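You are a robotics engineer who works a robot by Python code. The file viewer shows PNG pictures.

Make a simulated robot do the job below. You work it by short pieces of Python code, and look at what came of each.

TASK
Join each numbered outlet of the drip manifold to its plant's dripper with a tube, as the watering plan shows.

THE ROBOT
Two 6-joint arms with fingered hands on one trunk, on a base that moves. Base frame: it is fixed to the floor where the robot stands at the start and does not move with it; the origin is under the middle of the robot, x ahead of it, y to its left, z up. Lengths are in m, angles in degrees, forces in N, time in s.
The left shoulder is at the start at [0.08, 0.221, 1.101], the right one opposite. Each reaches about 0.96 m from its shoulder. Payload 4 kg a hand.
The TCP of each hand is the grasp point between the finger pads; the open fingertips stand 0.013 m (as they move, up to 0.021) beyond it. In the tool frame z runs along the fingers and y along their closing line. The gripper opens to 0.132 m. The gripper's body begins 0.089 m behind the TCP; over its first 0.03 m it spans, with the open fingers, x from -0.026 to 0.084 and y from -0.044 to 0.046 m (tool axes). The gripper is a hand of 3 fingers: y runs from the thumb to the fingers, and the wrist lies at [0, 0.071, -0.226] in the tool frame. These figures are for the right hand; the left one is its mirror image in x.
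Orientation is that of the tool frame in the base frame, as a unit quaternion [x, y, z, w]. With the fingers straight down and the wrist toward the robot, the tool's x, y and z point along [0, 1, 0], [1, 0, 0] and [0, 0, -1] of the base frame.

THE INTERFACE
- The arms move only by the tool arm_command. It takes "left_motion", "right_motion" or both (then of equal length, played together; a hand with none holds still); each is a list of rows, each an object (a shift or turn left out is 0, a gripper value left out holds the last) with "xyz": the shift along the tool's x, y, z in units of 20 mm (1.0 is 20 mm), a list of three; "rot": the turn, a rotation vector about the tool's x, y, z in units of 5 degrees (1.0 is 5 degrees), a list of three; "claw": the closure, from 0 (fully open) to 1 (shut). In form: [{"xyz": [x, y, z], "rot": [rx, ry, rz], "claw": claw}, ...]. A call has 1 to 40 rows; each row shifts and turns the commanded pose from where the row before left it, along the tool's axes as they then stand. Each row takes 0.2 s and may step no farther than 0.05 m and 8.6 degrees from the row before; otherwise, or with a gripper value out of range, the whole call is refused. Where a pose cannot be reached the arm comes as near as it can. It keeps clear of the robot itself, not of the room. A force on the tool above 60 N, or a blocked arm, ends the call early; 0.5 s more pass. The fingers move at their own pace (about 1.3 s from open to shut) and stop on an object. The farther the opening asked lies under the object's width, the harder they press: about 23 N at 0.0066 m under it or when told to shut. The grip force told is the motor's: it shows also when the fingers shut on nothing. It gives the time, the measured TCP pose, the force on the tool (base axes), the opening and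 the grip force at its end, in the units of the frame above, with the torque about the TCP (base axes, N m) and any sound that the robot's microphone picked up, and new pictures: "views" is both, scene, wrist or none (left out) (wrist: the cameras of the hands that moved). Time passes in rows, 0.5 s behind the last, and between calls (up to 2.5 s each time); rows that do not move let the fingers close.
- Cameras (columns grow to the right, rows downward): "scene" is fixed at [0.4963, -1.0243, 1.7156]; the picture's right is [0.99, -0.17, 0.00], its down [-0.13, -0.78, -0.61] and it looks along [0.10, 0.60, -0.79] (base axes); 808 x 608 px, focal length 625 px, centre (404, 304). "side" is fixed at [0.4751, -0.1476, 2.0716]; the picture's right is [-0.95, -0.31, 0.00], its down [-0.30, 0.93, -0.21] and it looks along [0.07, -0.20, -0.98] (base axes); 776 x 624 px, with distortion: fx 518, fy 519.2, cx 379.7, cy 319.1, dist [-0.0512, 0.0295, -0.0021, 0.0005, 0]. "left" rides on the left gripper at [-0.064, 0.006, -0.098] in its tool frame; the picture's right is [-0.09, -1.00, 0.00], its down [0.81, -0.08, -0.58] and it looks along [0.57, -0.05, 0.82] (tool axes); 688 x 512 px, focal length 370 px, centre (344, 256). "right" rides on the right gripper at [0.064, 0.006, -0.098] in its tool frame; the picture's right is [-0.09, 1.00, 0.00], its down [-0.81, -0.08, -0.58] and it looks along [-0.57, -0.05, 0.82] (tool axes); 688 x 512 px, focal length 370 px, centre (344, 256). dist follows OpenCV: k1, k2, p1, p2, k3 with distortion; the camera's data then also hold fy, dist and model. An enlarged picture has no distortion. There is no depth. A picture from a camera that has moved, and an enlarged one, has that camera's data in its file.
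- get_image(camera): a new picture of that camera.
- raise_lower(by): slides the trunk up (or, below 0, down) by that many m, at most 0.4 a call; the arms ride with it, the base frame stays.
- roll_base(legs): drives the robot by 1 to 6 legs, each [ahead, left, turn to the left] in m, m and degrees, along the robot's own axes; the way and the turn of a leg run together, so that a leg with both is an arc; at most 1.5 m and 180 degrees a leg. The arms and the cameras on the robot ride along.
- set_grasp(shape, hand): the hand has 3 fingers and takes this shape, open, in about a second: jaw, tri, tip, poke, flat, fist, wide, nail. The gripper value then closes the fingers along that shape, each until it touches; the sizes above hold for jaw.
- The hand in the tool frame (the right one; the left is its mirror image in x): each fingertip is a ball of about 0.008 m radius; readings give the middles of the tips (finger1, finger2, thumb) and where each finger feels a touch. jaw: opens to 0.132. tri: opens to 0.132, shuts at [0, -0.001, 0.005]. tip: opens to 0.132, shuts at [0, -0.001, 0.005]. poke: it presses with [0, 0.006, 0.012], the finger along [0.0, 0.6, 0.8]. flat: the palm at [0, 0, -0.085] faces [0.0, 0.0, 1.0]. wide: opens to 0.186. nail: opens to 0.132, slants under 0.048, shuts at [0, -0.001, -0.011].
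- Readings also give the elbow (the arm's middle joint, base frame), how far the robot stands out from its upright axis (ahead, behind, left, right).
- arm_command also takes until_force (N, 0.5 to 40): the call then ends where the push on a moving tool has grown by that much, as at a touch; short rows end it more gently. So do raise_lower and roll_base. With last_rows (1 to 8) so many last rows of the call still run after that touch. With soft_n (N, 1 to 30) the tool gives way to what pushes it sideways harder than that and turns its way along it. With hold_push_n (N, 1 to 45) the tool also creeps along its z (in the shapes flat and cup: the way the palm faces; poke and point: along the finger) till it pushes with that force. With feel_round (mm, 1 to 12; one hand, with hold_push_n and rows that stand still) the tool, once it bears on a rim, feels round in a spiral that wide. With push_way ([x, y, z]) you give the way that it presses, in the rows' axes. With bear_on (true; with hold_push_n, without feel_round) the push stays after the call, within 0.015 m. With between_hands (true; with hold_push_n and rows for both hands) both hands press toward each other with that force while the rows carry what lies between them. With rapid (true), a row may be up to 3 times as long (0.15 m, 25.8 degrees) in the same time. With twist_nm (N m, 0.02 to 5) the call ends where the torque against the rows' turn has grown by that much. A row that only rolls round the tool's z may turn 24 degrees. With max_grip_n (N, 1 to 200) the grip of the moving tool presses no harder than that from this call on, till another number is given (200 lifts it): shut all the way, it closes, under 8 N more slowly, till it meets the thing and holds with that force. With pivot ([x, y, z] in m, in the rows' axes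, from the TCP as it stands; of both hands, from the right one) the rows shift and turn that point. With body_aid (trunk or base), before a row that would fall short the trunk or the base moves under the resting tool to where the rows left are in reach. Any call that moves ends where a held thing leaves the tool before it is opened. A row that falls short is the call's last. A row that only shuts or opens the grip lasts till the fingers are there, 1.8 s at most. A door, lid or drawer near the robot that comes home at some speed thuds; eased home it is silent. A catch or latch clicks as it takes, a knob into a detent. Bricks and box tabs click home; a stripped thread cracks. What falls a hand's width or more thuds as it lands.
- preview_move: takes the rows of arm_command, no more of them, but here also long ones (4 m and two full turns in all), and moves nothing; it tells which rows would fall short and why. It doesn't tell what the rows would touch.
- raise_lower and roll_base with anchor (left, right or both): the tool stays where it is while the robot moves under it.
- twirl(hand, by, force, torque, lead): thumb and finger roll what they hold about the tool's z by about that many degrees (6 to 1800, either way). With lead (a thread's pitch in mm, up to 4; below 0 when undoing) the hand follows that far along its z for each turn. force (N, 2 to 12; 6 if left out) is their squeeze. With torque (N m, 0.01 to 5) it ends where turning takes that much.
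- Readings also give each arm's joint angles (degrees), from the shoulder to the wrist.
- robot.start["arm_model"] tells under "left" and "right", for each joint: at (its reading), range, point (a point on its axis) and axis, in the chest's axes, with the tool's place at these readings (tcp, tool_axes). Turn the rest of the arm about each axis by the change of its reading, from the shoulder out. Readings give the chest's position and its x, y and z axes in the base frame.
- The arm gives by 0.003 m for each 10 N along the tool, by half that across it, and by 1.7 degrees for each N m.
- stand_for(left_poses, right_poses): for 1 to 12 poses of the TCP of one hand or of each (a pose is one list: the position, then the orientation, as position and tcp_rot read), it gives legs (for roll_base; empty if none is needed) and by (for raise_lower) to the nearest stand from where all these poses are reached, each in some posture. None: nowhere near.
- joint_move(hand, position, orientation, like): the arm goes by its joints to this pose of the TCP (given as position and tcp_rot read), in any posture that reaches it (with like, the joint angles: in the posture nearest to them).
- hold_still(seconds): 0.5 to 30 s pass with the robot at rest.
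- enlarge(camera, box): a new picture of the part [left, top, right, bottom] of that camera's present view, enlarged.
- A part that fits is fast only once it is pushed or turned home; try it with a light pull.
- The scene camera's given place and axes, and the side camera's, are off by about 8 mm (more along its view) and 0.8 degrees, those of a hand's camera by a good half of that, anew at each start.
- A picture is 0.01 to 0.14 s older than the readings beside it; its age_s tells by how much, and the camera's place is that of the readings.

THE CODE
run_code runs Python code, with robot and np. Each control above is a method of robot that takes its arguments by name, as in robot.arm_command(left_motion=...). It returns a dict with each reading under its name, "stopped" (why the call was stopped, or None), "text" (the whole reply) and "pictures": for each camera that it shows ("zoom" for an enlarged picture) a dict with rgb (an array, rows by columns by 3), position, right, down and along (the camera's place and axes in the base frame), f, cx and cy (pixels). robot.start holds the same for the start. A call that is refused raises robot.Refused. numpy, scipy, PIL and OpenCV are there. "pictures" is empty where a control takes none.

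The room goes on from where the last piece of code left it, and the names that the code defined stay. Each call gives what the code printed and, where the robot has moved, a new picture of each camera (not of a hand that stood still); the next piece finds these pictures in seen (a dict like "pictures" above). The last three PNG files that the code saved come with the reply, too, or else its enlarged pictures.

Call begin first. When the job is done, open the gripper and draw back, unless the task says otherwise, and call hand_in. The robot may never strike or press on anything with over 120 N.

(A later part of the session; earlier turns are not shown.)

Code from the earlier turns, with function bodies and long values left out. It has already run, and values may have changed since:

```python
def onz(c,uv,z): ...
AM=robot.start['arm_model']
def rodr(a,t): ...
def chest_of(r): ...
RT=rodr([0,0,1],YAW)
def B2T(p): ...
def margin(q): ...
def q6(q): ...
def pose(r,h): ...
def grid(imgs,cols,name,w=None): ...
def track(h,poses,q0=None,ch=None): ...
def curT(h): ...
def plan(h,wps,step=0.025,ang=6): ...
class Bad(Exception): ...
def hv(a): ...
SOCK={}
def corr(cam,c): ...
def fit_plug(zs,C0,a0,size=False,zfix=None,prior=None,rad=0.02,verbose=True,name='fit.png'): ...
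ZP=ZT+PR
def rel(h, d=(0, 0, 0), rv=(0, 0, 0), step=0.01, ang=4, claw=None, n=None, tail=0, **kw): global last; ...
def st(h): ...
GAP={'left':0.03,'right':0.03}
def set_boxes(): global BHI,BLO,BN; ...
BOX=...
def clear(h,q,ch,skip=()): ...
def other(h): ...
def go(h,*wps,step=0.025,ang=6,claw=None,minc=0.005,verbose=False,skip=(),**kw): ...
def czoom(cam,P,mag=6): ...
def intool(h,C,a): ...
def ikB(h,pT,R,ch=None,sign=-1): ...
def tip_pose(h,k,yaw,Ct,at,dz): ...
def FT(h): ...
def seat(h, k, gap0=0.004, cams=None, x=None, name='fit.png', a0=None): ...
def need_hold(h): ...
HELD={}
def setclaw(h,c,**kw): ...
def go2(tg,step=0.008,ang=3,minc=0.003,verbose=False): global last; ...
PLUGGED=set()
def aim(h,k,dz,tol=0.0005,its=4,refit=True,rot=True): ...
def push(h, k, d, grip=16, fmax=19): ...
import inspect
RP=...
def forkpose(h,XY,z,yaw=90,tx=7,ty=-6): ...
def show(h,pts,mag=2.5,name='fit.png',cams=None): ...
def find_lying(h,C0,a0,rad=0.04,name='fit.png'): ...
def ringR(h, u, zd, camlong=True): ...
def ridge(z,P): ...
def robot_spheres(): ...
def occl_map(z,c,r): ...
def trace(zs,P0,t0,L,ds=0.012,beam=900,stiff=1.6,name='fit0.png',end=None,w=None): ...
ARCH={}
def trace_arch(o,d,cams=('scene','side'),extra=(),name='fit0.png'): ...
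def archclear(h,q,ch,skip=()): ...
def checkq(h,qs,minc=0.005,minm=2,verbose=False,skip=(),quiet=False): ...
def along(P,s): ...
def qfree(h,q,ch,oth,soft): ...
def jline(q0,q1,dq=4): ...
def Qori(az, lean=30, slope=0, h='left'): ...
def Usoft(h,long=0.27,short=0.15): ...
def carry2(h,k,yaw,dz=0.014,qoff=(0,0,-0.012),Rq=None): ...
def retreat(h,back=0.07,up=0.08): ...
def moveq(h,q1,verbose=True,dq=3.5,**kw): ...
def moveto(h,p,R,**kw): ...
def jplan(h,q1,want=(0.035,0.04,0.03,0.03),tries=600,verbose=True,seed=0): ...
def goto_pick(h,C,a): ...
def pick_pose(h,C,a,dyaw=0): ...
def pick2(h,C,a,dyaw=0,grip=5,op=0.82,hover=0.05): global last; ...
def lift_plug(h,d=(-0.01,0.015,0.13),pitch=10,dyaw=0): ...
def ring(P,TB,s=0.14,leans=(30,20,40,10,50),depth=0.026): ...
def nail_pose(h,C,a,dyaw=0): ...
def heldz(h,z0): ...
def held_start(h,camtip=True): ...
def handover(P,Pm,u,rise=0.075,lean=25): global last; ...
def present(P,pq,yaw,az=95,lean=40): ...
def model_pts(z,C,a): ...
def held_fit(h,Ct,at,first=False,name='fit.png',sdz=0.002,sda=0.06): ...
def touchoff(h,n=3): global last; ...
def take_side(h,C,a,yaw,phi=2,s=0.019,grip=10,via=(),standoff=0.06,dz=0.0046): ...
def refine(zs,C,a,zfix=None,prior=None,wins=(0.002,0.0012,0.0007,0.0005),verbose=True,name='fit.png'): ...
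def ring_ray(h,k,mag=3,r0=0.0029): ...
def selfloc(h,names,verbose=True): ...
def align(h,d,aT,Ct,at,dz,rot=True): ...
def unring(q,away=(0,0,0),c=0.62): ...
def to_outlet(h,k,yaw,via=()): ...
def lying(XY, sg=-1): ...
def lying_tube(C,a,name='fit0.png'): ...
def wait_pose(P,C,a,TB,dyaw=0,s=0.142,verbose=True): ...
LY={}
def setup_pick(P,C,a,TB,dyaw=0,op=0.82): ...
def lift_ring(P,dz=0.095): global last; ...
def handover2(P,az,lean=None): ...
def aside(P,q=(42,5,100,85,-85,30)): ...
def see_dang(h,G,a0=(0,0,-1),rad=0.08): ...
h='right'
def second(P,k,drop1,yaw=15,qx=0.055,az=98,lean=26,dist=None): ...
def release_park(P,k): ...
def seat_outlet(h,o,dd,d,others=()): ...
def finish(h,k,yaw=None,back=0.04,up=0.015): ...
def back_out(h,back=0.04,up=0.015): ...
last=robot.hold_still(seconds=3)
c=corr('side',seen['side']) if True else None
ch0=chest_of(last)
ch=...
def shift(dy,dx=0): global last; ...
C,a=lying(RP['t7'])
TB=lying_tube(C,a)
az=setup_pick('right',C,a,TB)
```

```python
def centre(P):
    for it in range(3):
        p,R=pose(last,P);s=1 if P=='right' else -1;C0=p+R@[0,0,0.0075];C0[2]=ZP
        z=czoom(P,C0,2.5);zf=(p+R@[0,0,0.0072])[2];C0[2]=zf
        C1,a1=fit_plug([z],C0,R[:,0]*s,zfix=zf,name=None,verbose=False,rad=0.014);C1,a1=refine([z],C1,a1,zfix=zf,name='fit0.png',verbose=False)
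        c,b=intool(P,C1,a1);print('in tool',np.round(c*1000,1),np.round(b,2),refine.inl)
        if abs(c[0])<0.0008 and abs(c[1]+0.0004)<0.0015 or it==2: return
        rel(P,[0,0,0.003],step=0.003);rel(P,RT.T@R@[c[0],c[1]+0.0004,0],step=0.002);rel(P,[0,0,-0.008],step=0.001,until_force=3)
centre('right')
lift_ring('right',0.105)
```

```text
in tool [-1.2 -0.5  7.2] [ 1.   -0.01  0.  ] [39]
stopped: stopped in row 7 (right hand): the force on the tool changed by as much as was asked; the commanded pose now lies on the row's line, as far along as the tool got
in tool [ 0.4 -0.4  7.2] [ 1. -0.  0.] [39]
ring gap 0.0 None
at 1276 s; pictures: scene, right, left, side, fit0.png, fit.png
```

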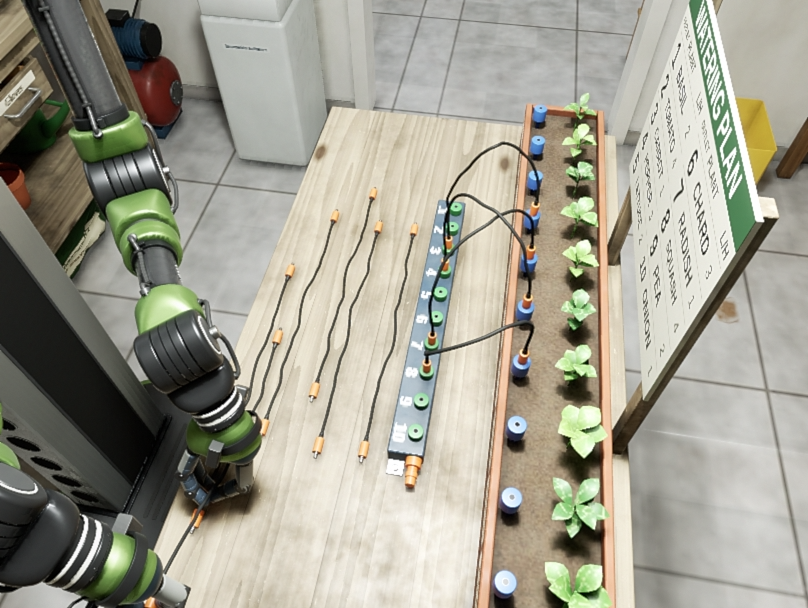

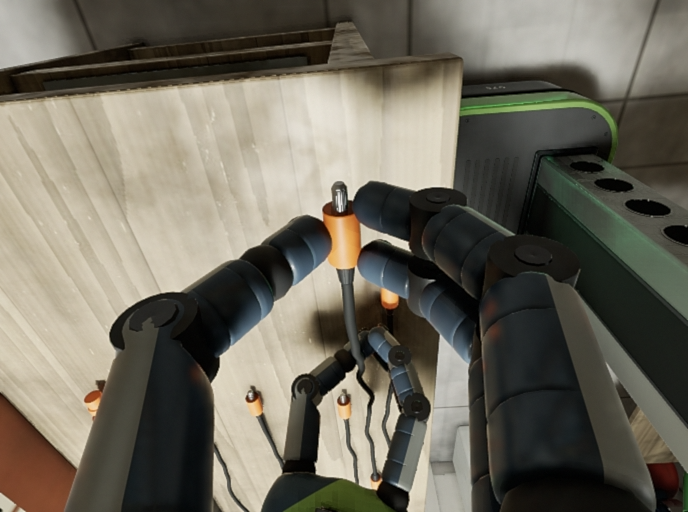

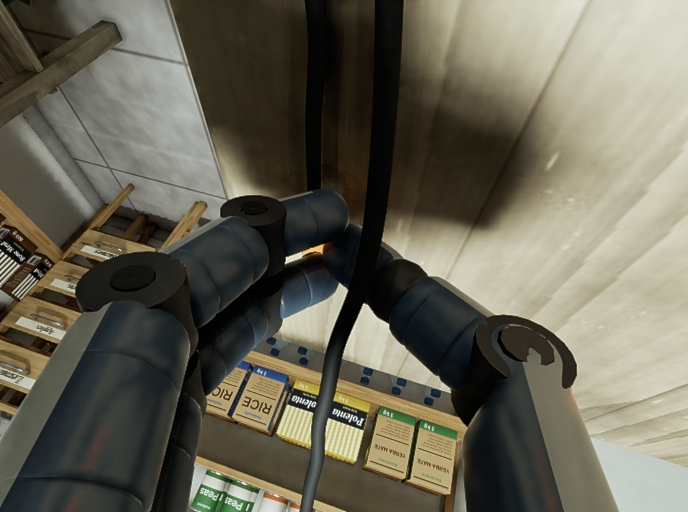

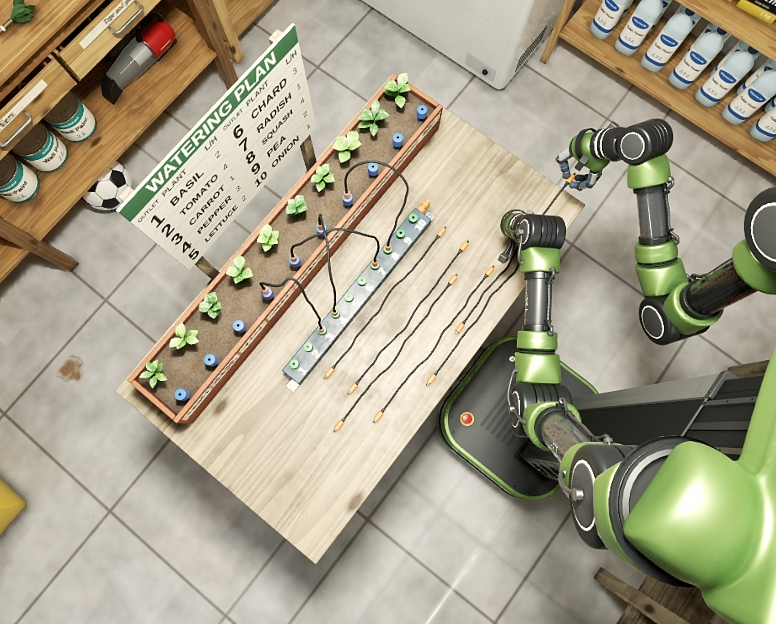

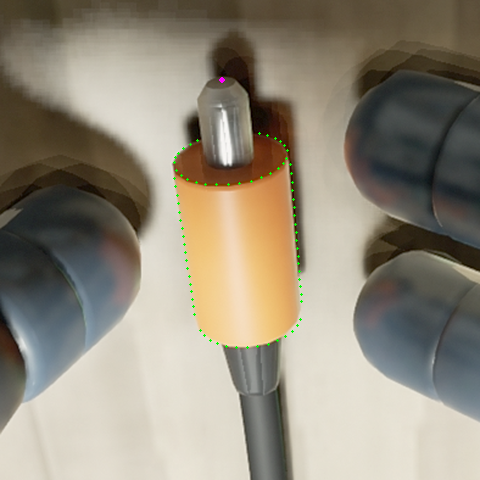

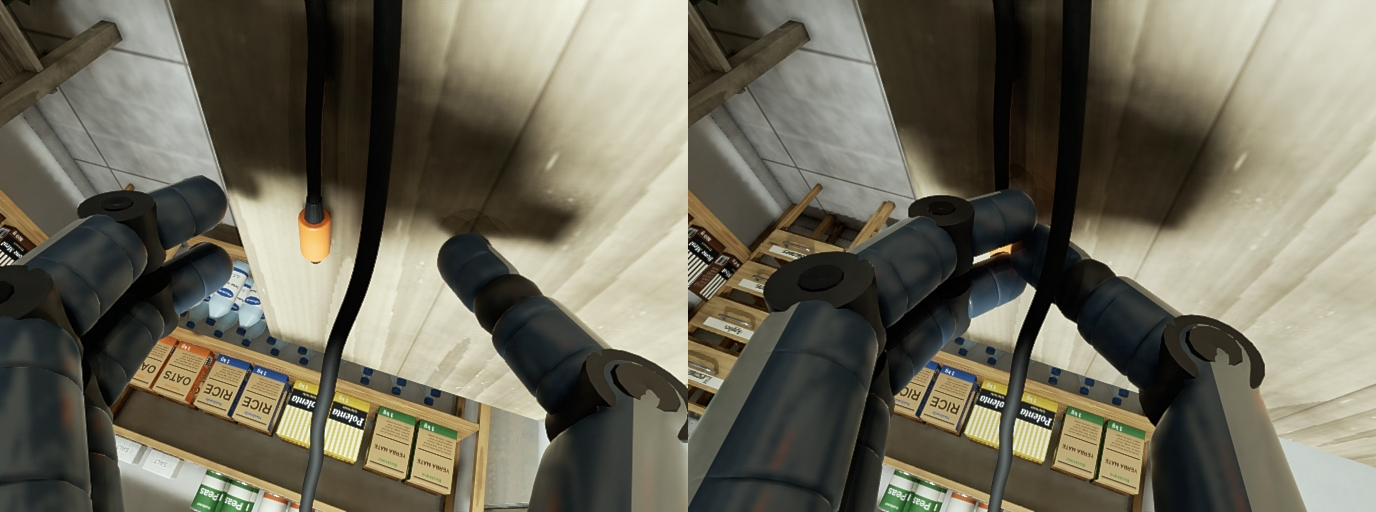

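```python
h='right'
handover2(h,az);aside(h,(38,5,100,85,-85,30))
G=present(h,[0.0,-0.405,1.31],22,az=92)
C,a=see_dang(h,G+[0,0,0.02]);rel1=B2T(C)-curT('left')[0];print(rel1)
take_side(h,C,a,22)
```

```text
left 22 (0.0331, 't0', 'table') [ -53.   17.  106.  -10.  -93. -123.]
right 10 (0.1114, 'f0', 'table') [ 34.  -9. 137.  22. -94. 153.]
arms 0.098
heard None
right vias 0 rows 35 end [ 38.   5. 100.  85. -85.  30.] [[-0.24, -0.55, 1.06], [-0.18, -0.55, 1.04], [-0.11, -0.54, 1.04], [-0.05, -0.52, 1.05], [-0.01, -0.51, 1.08], [-0.01, -0.51, 1.09]]
left margin 14 clear (0.1632, 't0', 'table') arms (0.1, 'f1', 'fore1') arch (0.216, 'ring', 'O8') dq 2 end [ -56.   53.   76.  -62.  -73. -136.]
right vias 0 rows 10 end [ 34. -13. 109.  88. -97.   8.] [[-0.02, -0.49, 1.09], [-0.03, -0.46, 1.08], [-0.06, -0.43, 1.07], [-0.08, -0.4, 1.07], [-0.1, -0.38, 1.06], [-0.11, -0.36, 1.06]]
ray depth 0.221 by size 0.239 score 0.65
dangling [-0.0129 -0.3035  1.1061] [-0.007  0.022 -1.   ] [42, 72] 2
[-0.0136  0.0964 -0.2049]
right margin 20 clear (0.1499, 'wrist', 'table') arms (0.122, 'upper', 'elbow') arch (0.129, 't0', 'O8') dq 3 end [ 25. -10. 114.  89. -88.  16.]
plug C [-0.0105 -0.3031  1.1053] a [-0.037 -0.015 -0.999] inl [66] [0.63]
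offset in tool axes [-0.3  0.6  0.5] [65]
touch depth mm (upper,lower,thumb) [-2.6 -0.3 -0.2]
regrasp
offset in tool axes [0.2 1.2 2.3] [63]
offset in tool axes [0.  0.3 0.7] [66]
offset in tool axes [ 0.   0.4 -0.3] [66]
touch depth mm (upper,lower,thumb) [-0.4  0.7  0.9]
held C [-6.3 -0.6  5.7] a [-0.987 -0.128  0.1  ] tip [-26.   -3.1   7.7] 38
at 1318 s; pictures: scene, right, left, side, fit0.png, fit.png
```

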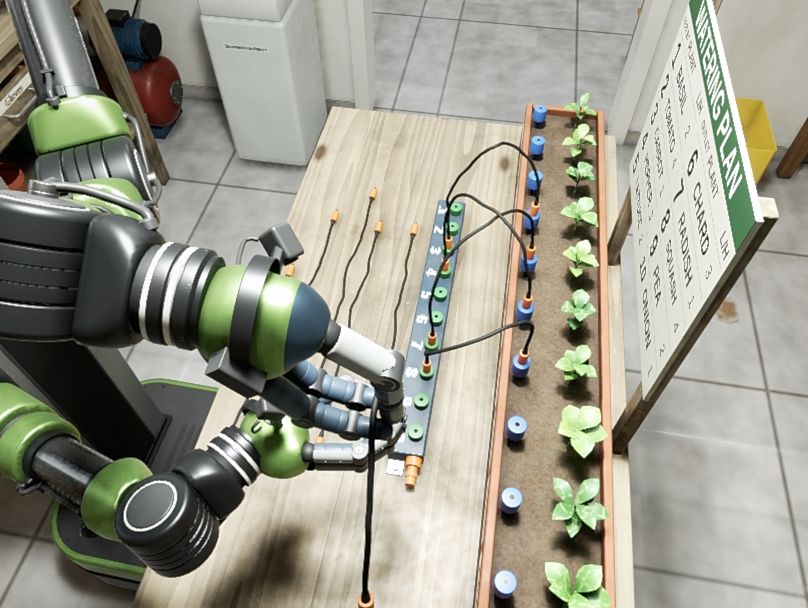

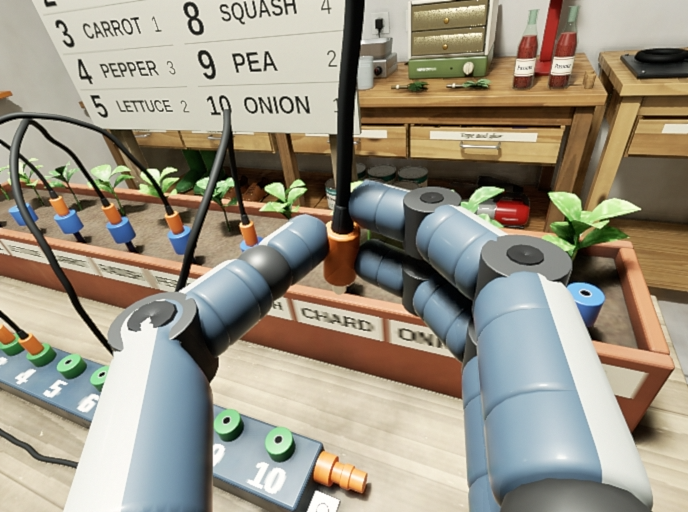

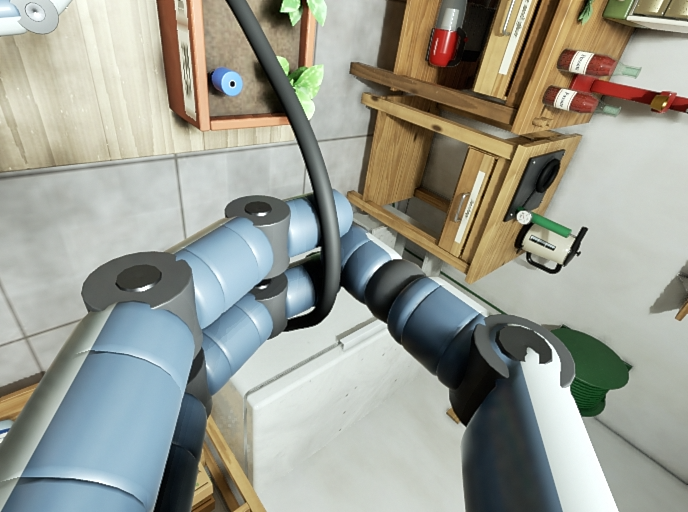

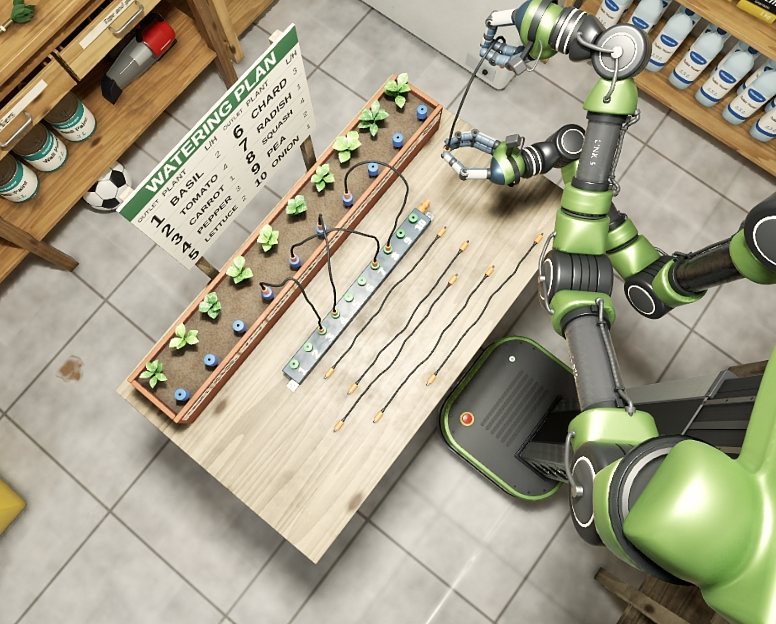

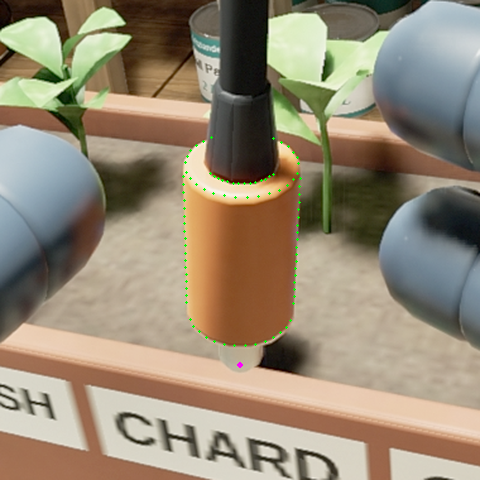

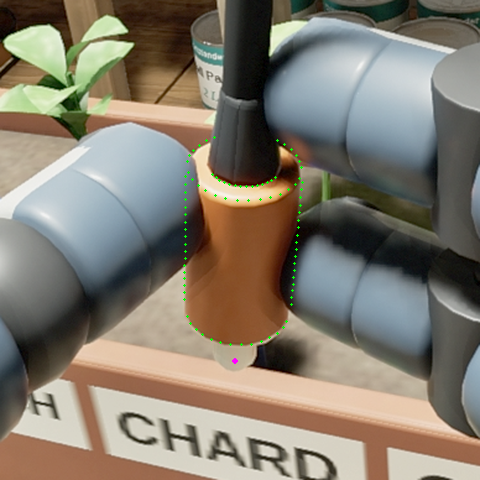

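```python
def carry2(h,k,yaw,dz=0.014,qoff=(0,0,-0.012),Rq=None):
    o=other(h);pt,Rt=tip_pose(h,k,yaw,*HELD[h],dz);p,R=curT(h);pq,Rq0=curT(o);Rq=Rq0 if Rq is None else Rq;ch=chest_of(last);sg=1 if h=='right' else -1
    ms=[pt-0.05*hv(yaw)+[0,-0.015*sg,0.028],pt+[0,0,0.012],pt]
    print('arch',min(archclear(h,q,ch) for q in track(h,plan(h,[(m,Rt) for m in ms],0.01))))
    for m in ms: go2({h:(m,Rt),o:(pq+m-p+qoff,Rq)},step=0.01)
    need_hold(h);touchoff(h,2)
def seat_dripper(h,k,d):
    rel(other(h),[-0.015,0,-0.010],step=0.005)
    if not push(h,k,d): raise Bad('no snap')
    finish(h,k);seat(h,k,cams=[h,'scene'])
    p,R=curT(h);v=R[:,2]*[1,1,0];v/=np.linalg.norm(v);go(h,(p-0.06*v+[0,-0.015*(1 if h=='right' else -1),0.02],R),step=0.012,verbose=True)
carry2(h,'D8',22)
d=aim(h,'D8',0.008,tol=0.0006)
```

```text
arch (0.031, 'palm', 'O8')
touch depth mm (upper,lower,thumb) [-0.6  0.4  1. ]
held C [-6.2 -0.5  5.5] a [-0.988 -0.123  0.094] tip [-26.   -3.    7.4] 38
selfloc ['D8'] [-0.  -0.8 -0.3] [-0.  0. -0.]
tip-hole [-0.2 -0.8 14.5] tilt [-0.2 -0.4]
selfloc ['D8'] [-0.   0.2  0.1] [ 0. -0.  0.]
tip-hole [-0.4 -0.1  7.9] tilt [-0.2 -0.4]
at 1326 s; pictures: scene, right, left, side, fit.png
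```

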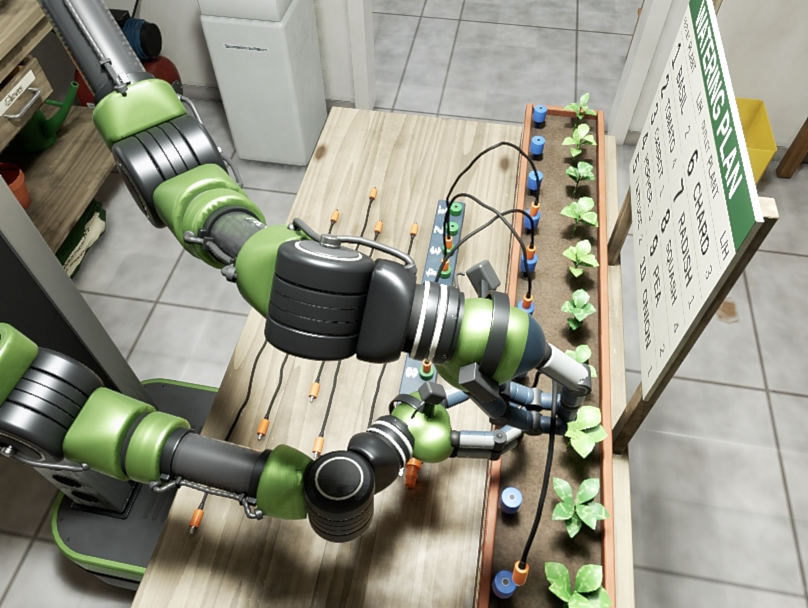

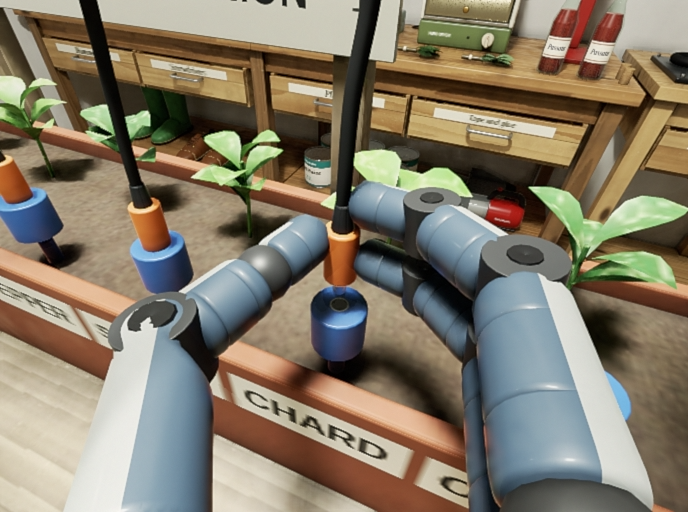

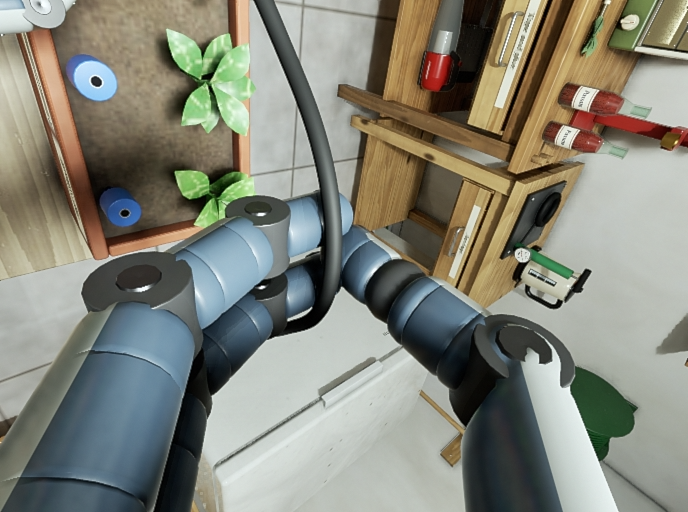

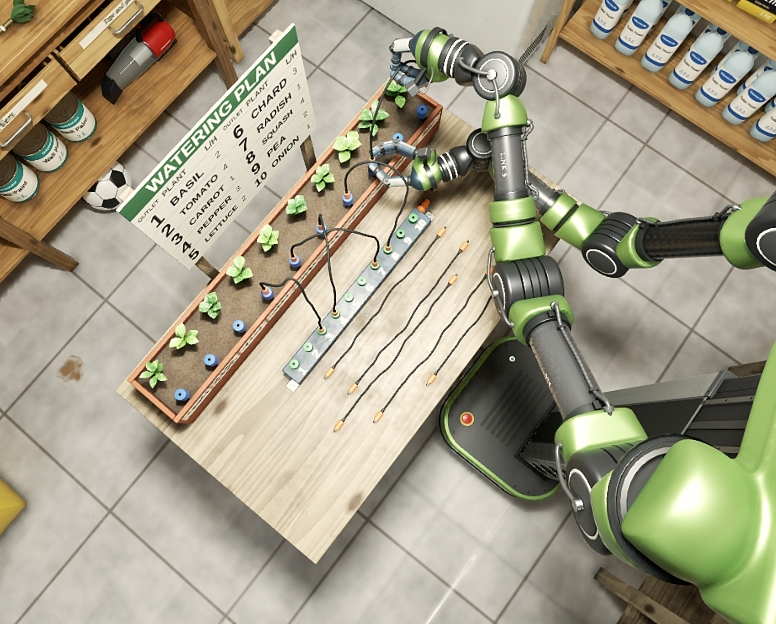

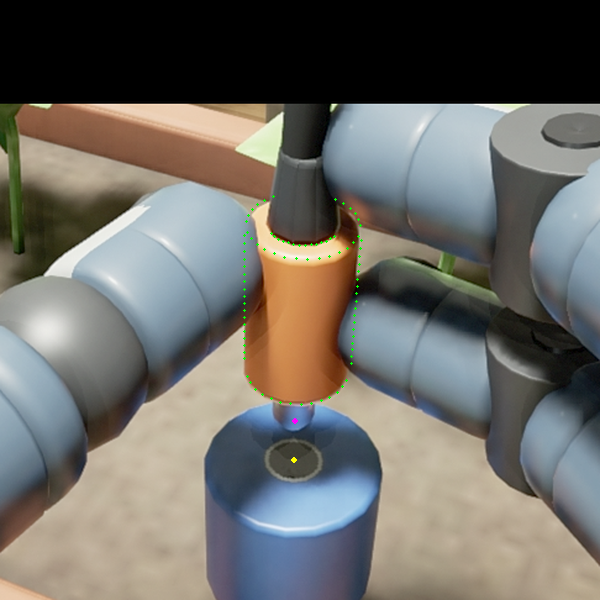

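```python
seat_dripper(h,'D8',d)
grid(seat.ims,2,'seat.png',w=500)
C,a=second(h,'D8',0.205,az=95);print(B2T(C)-curT('left')[0])
take_side(h,C,a,12,phi=3.5,standoff=0.05)
```

```text
depth,Fz,Fxy [(-0.7, 0.1, 0.4), (0.7, 2.0, 0.9), (1.4, 3.3, 2.2), (1.9, 4.6, 2.6), (2.2, 5.6, 2.5), (3.8, 6.6, 1.5), (4.0, 8.6, 1.9), (4.5, 9.7, 3.3), (5.0, 11.1, 2.1), (7.2, 9.4, 2.1)] snap
pressed 10.2 left [-1.  -0.1  1.1] None
heard None None
D8 shoulder gap mm 0.1 tilt [-1.9 -1.4] [68, 6]
right margin 38 clear (0.0397, 'f0', 'D8') arms (0.105, 'cam', 'f2') arch (0.032, 't2', 'O8') dq 2 end [ 12.   2.  95.  77. -77.  10.]
right vias 0 rows 12 end [ 37.  -7. 116.  74. -96.  13.] [[0.02, -0.3, 1.05], [-0.0, -0.34, 1.06], [-0.03, -0.38, 1.07], [-0.06, -0.41, 1.08], [-0.08, -0.43, 1.09]]
left margin 33 clear (0.1045, 't0', 'board') arms (0.124, 'wrist', 'cam') arch (0.109, 'f0', 'O8') dq 2 end [ -44.   45.   79.  -46.  -74. -139.]
ray depth 0.259 by size 0.306 score 0.34
dangling [ 0.0512 -0.4074  1.0545] [ 0.023 -0.259 -0.966] [44, 53] 1
[-0.0061 -0.102  -0.1399]
right margin 22 clear (0.1206, 'f0', 'rim') arms (0.132, 'cam', 'f2') arch (0.172, 't2', 'O8') dq 3 end [ 28.  -1. 102.  74. -82.   5.]
plug C [ 0.052  -0.4075  1.0531] a [-0.023 -0.31  -0.951] inl [74] [0.68]
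offset in tool axes [ 0.1 -0.4 -0.1] [74]
touch depth mm (upper,lower,thumb) [-0.   0.8 -0.3]
held C [-7.1  0.2  5.2] a [-0.998 -0.066  0.015] tip [-27.1  -1.2   5.5] 46
at 1358 s; pictures: scene, right, left, side, seat.png, fit0.png, fit.png
```

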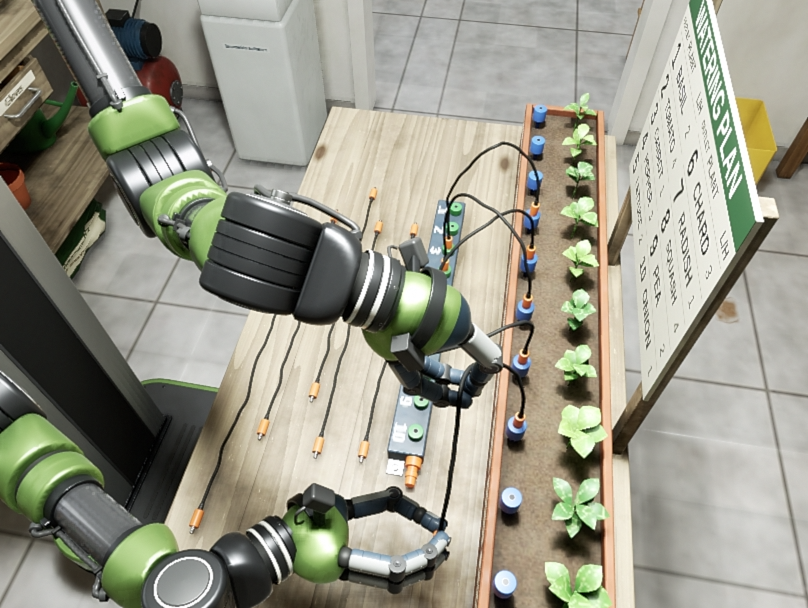

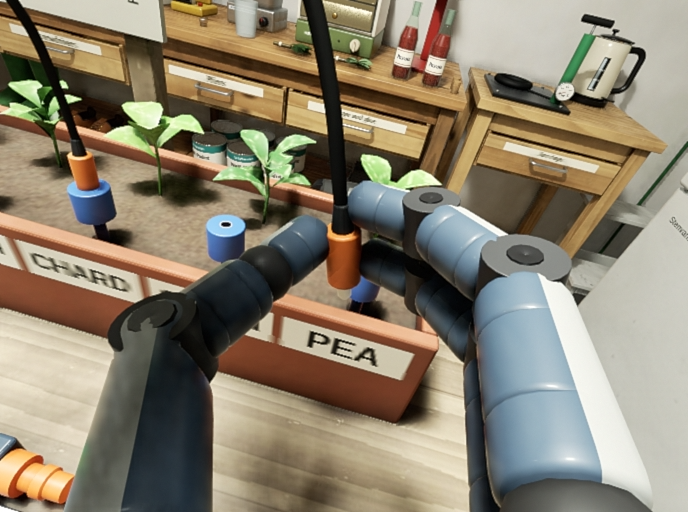

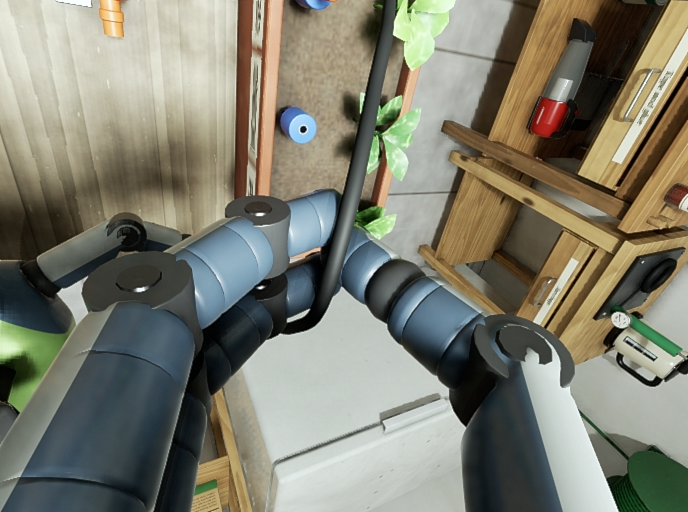

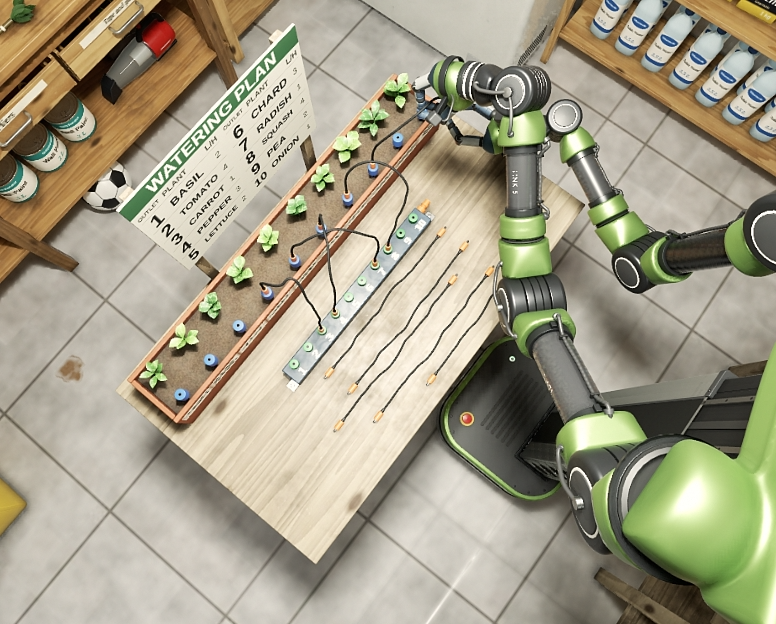

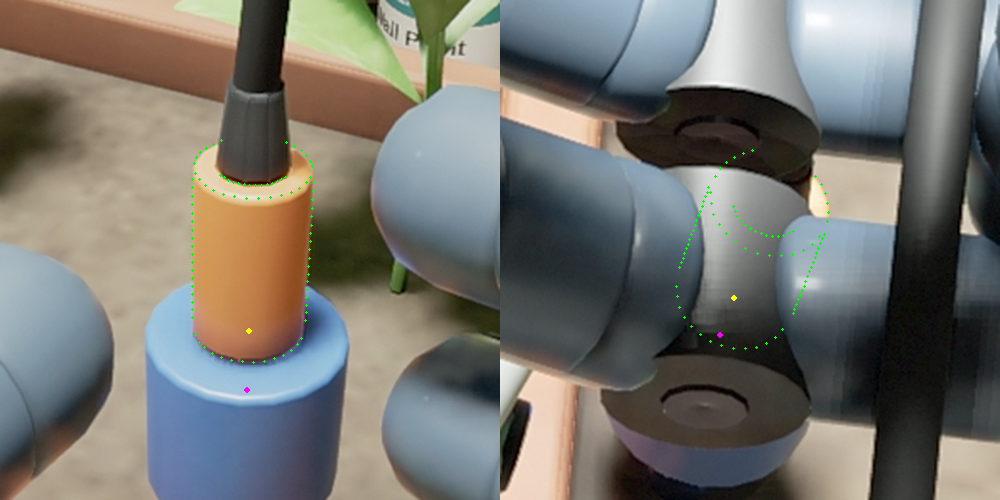

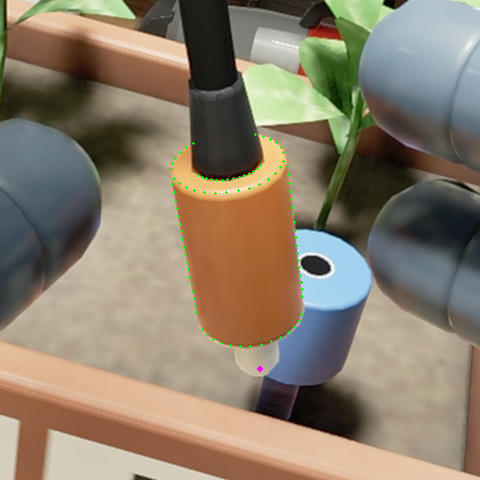

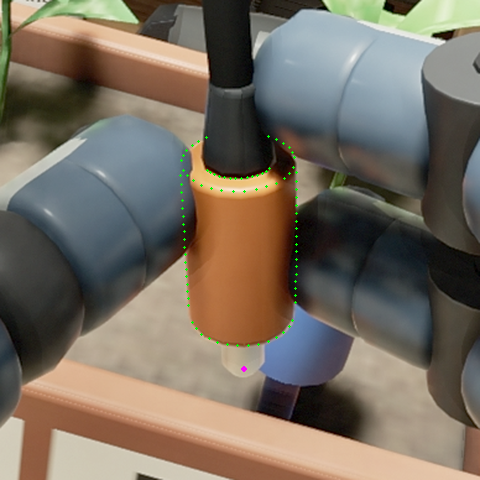

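```python
release_park(h,'D8')
pt,Rt=tip_pose(h,'O6',12,*HELD[h],0.014)
go(h,*[(np.array(p),Rt) for p in ([0.0,-0.31,1.10],[-0.045,-0.21,1.125],[-0.05,-0.12,1.115],[-0.045,-0.05,1.075],[-0.035,-0.022,1.02])],step=0.01,ang=3,verbose=True);need_hold(h);st(h)
```

```text
left margin 19 clear (0.1401, 't2', 'board') arms (0.094, 'f1', 'cam') arch (0.111, 'f0', 'O8') dq 2 end [ -42.   46.   96.  -42.  -86. -153.]
heard None
left vias 1 rows 23 end [  20.   18.  112.  -40.  -65. -130.] [[0.04, -0.22, 1.29], [0.08, -0.07, 1.26], [0.08, 0.08, 1.23], [0.07, 0.21, 1.2], [0.03, 0.34, 1.17], [0.01, 0.38, 1.16]]
right margin 28 clear (0.0859, 'f0', 'D10') arms (0.192, 'ring', 'elbow') arch (0.028, 'f0', 'O7') dq 4 end [-35.  -3.  92.  83. -18.   3.]
right p [-0.0352 -0.0199  1.0196] F [-0.3  0.1 -0.2] gap 0.0066 grip 10.0 tips [[12.1, 10.9, 5.3], [-11.7, 11.9, 7.2], [0.0, -11.7, 4.9]] {'right_touch': [[0.0111, 0.0055, 0.0046], [-0.0112, 0.0055, 0.0062], [-0.0004, -0.0061, 0.0034]]}
at 1381 s; pictures: scene, right, left, side
```

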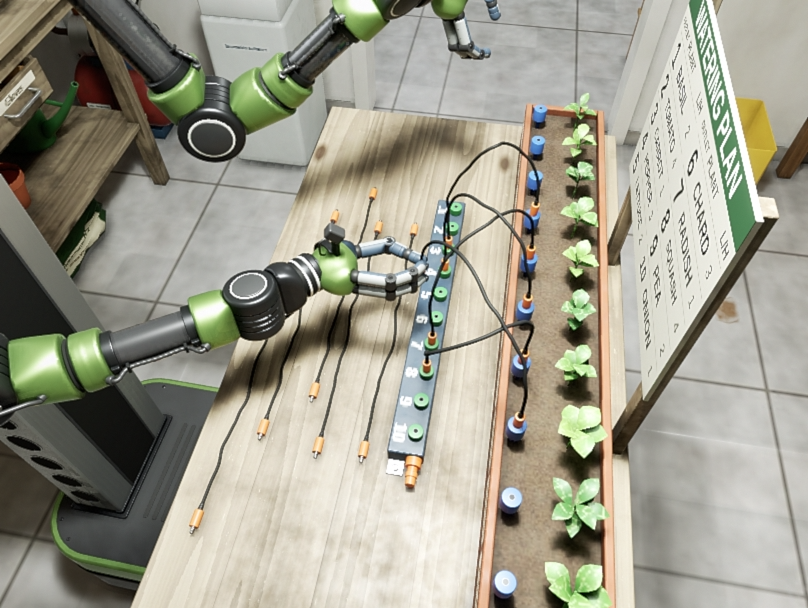

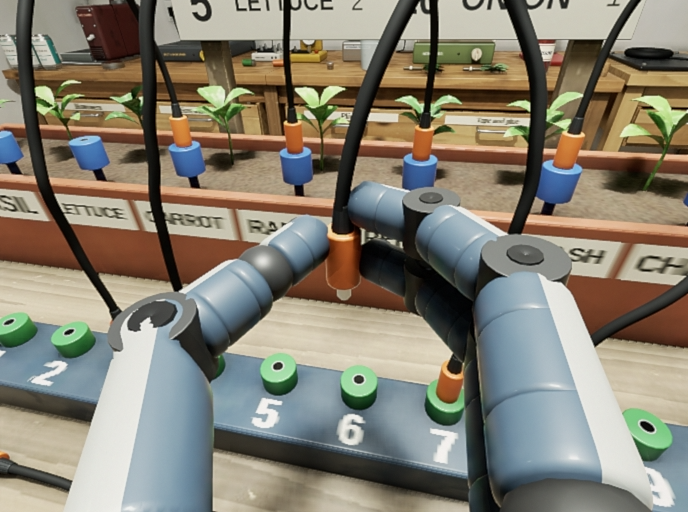

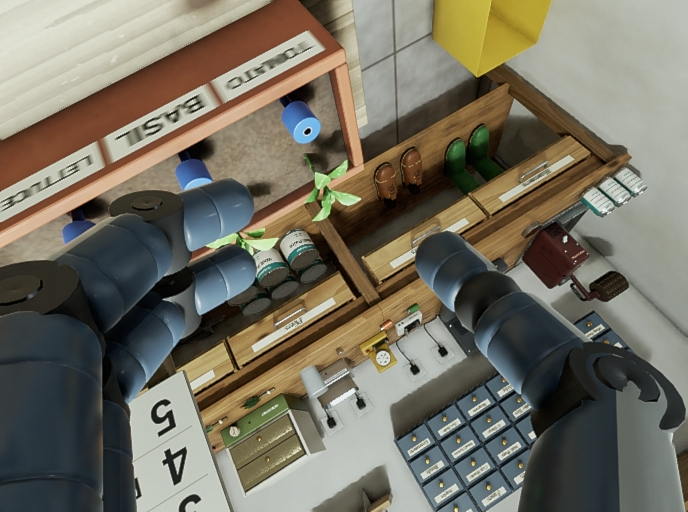

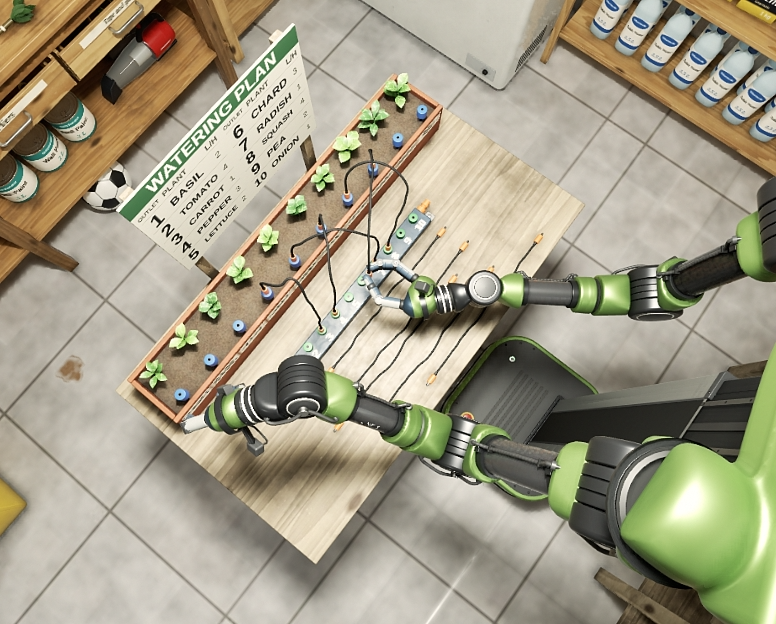

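```python
def plug_boxes():
    for k in PLUGGED:
        c=B2T(SOCK[k]);BOX['p'+k]=([c[0]-0.0065,c[1]-0.0065,0.5],[c[0]+0.0065,c[1]+0.0065,c[2]+0.026])
    set_boxes()
print(PLUGGED);plug_boxes()
ch=chest_of(last)
for yaw in (6,9,12):
    pt,Rt=tip_pose(h,'O6',yaw,*HELD[h],-0.009);q=ikB(h,pt,Rt);GAP[h]=0.021;print(yaw,np.round(q),clear(h,q,ch,skip=('wrist',)),clear(h,q,ch,skip=('f0','t0','wrist')),clear(h,q,ch),archclear(h,q,ch));GAP[h]=0.008
d=to_outlet(h,'O6',9);st(h)
```

```text
{'D4', 'O4', 'D5', 'D7', 'D8', 'D6', 'O3', 'O7', 'O8'}
6 [-36.   6.  65. 146. -19. -61.] (-0.0001, 'f0', 'outl') (0.0007, 'f1', 'outl') (-0.0001, 'f0', 'outl') (0.012, 'f1', 'O7')
9 [-34.   5.  65. 135. -22. -51.] (-0.0001, 'f0', 'outl') (0.0002, 'f1', 'outl') (-0.0001, 'f0', 'outl') (0.01, 'f1', 'O7')
12 [-33.   5.  66. 127. -26. -43.] (-0.0001, 'f0', 'outl') (0.0001, 'f1', 'outl') (-0.0001, 'f0', 'outl') (0.008, 'f1', 'O7')
right margin 38 clear (0.0086, 'f1', 'pO7') arms (0.193, 'ring', 'elbow') arch (0.014, 'f1', 'O7') dq 6 end [-34.   4.  72. 126. -19. -41.]
held C [-7.2  0.1  5.3] a [-0.997 -0.075  0.003] tip [-27.2  -1.4   5.3] 39
selfloc ['O6'] [-0.6  0.6 -0.5] [0. 0. 0.]
tip-hole [ 0.3 -0.8 13. ] tilt [-0.3  0.5]
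selfloc ['O6'] [ 0.4 -0.3  0.4] [-0. -0. -0.]
tip-hole [0.5 0.3 7.3] tilt [-0.2  0.1]
right p [-0.0091 -0.0208  0.9387] F [ 0.6  0.2 -0.7] gap 0.0066 grip 10.1 tips [[12.1, 10.9, 5.3], [-11.7, 11.9, 7.2], [0.0, -11.7, 4.9]] {'right_touch': [[0.0114, 0.0054, 0.0042], [-0.0107, 0.0058, 0.0055], [-0.001, -0.0057, 0.0036]]}
at 1385 s; pictures: scene, right, side, fit.png
```

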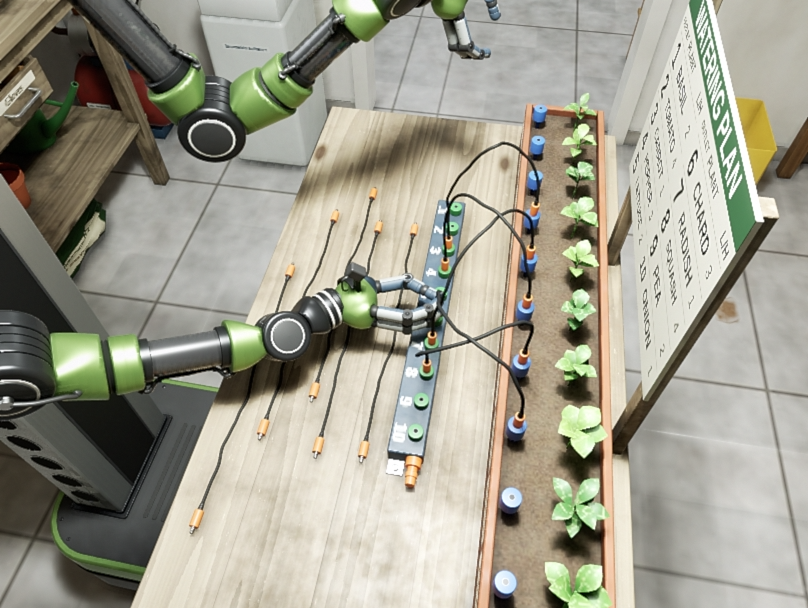

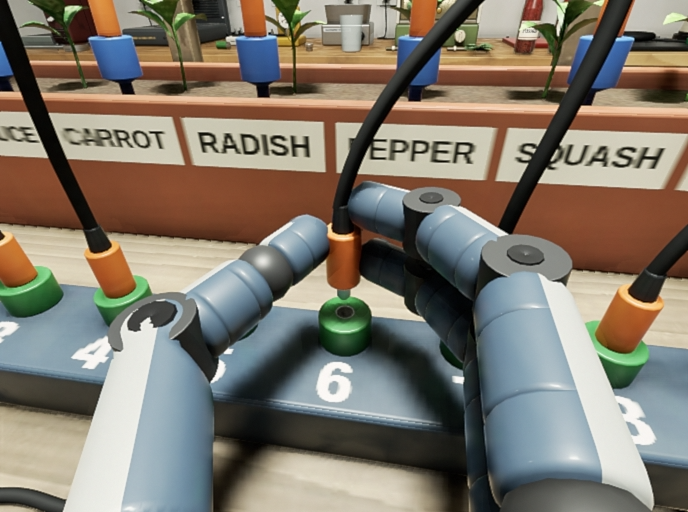

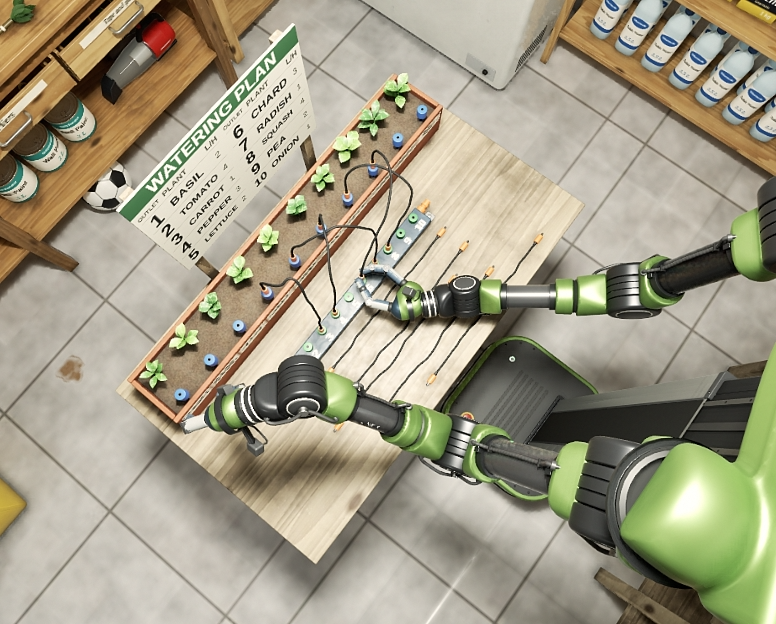

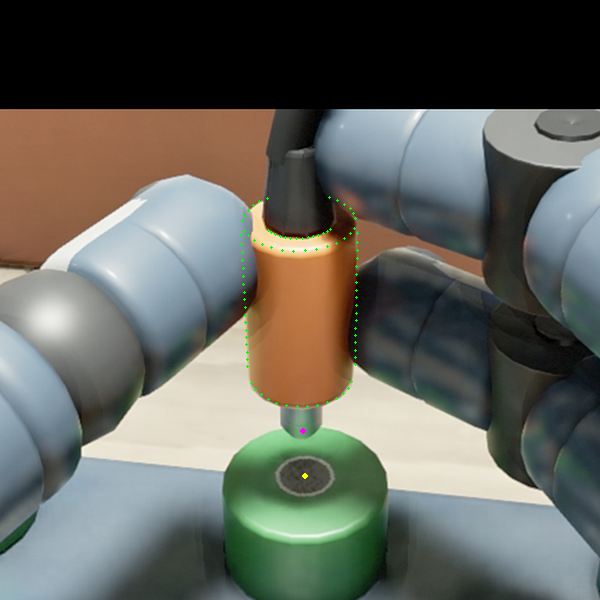

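```python
def finish(h,k,yaw=None,back=0.04,up=0.015):
    for i in range(3):
        if FT(h)[2]>10: break
        rel(h,[0,0,-0.001],tail=2)
    F=FT(h)[2]
    rel(h,np.array([0,0,max(0,F-2)/1700]),step=0.002,tail=2);F2=FT(h);print('pressed',round(F,1),'left',np.round(F2,1),last.get('heard'))
    setclaw(h,0.855 if k[0]=='O' else 0.84,n=2,max_grip_n=200);hd=last.get('heard');print('touch after opening',last.get(h+'_touch'));PLUGGED.add(k)
    back_out(h,back,up);plug_boxes();print('heard',hd,last.get('heard'))
seat_outlet(h,'O6','D8',d,others=[('O8','D7'),('O7','D5')]);print(np.round(ARCH['O8'][::3],3))
```

```text
depth,Fz,Fxy [(-1.8, 0.2, 0.2), (-0.8, 0.8, 0.3), (-0.5, 1.2, 1.6), (0.5, 2.9, 1.1), (2.7, 3.9, 0.9), (1.5, 6.0, 0.8), (1.8, 5.9, 1.6), (4.0, 7.3, 1.0), (3.9, 9.0, 1.6), (5.8, 11.2, 1.5), (8.5, 8.4, 1.3)] snap
pressed 11.3 left [ 0.8  1.3 -0.1] None
touch after opening None
heard None None
O6 shoulder gap mm 0.2 tilt [1.7 1.3] [39, 41]
right margin 42 clear (0.0285, 'wrist', 'table') arms (0.147, 'ring', 'elbow') arch (0.044, 'f0', 'O7') dq 15 end [-43. -14. 103.  59.  -8.  29.]
trace score 2.71
trace score 2.86
trace score 2.85
[[-0.003 -0.021  0.933]
 [-0.002 -0.04   0.977]
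 [ 0.002 -0.071  1.013]
 [ 0.003 -0.107  1.045]
 [ 0.01  -0.143  1.074]
 [ 0.034 -0.18   1.093]
 [ 0.071 -0.208  1.101]
 [ 0.109 -0.225  1.08 ]
 [ 0.125 -0.23   1.036]]
[[-0.004 -0.122  0.938]
 [-0.007 -0.135  0.97 ]
 [-0.013 -0.156  0.999]
 [-0.019 -0.179  1.026]
 [-0.016 -0.197  1.056]
 [ 0.005 -0.205  1.082]
 [ 0.038 -0.199  1.094]
 [ 0.071 -0.186  1.104]
 [ 0.101 -0.168  1.107]
 [ 0.124 -0.15   1.088]
 [ 0.129 -0.139  1.054]
 [ 0.126 -0.137  1.018]]
at 1404 s; pictures: scene, right, side, fit.png, fit0.png
```

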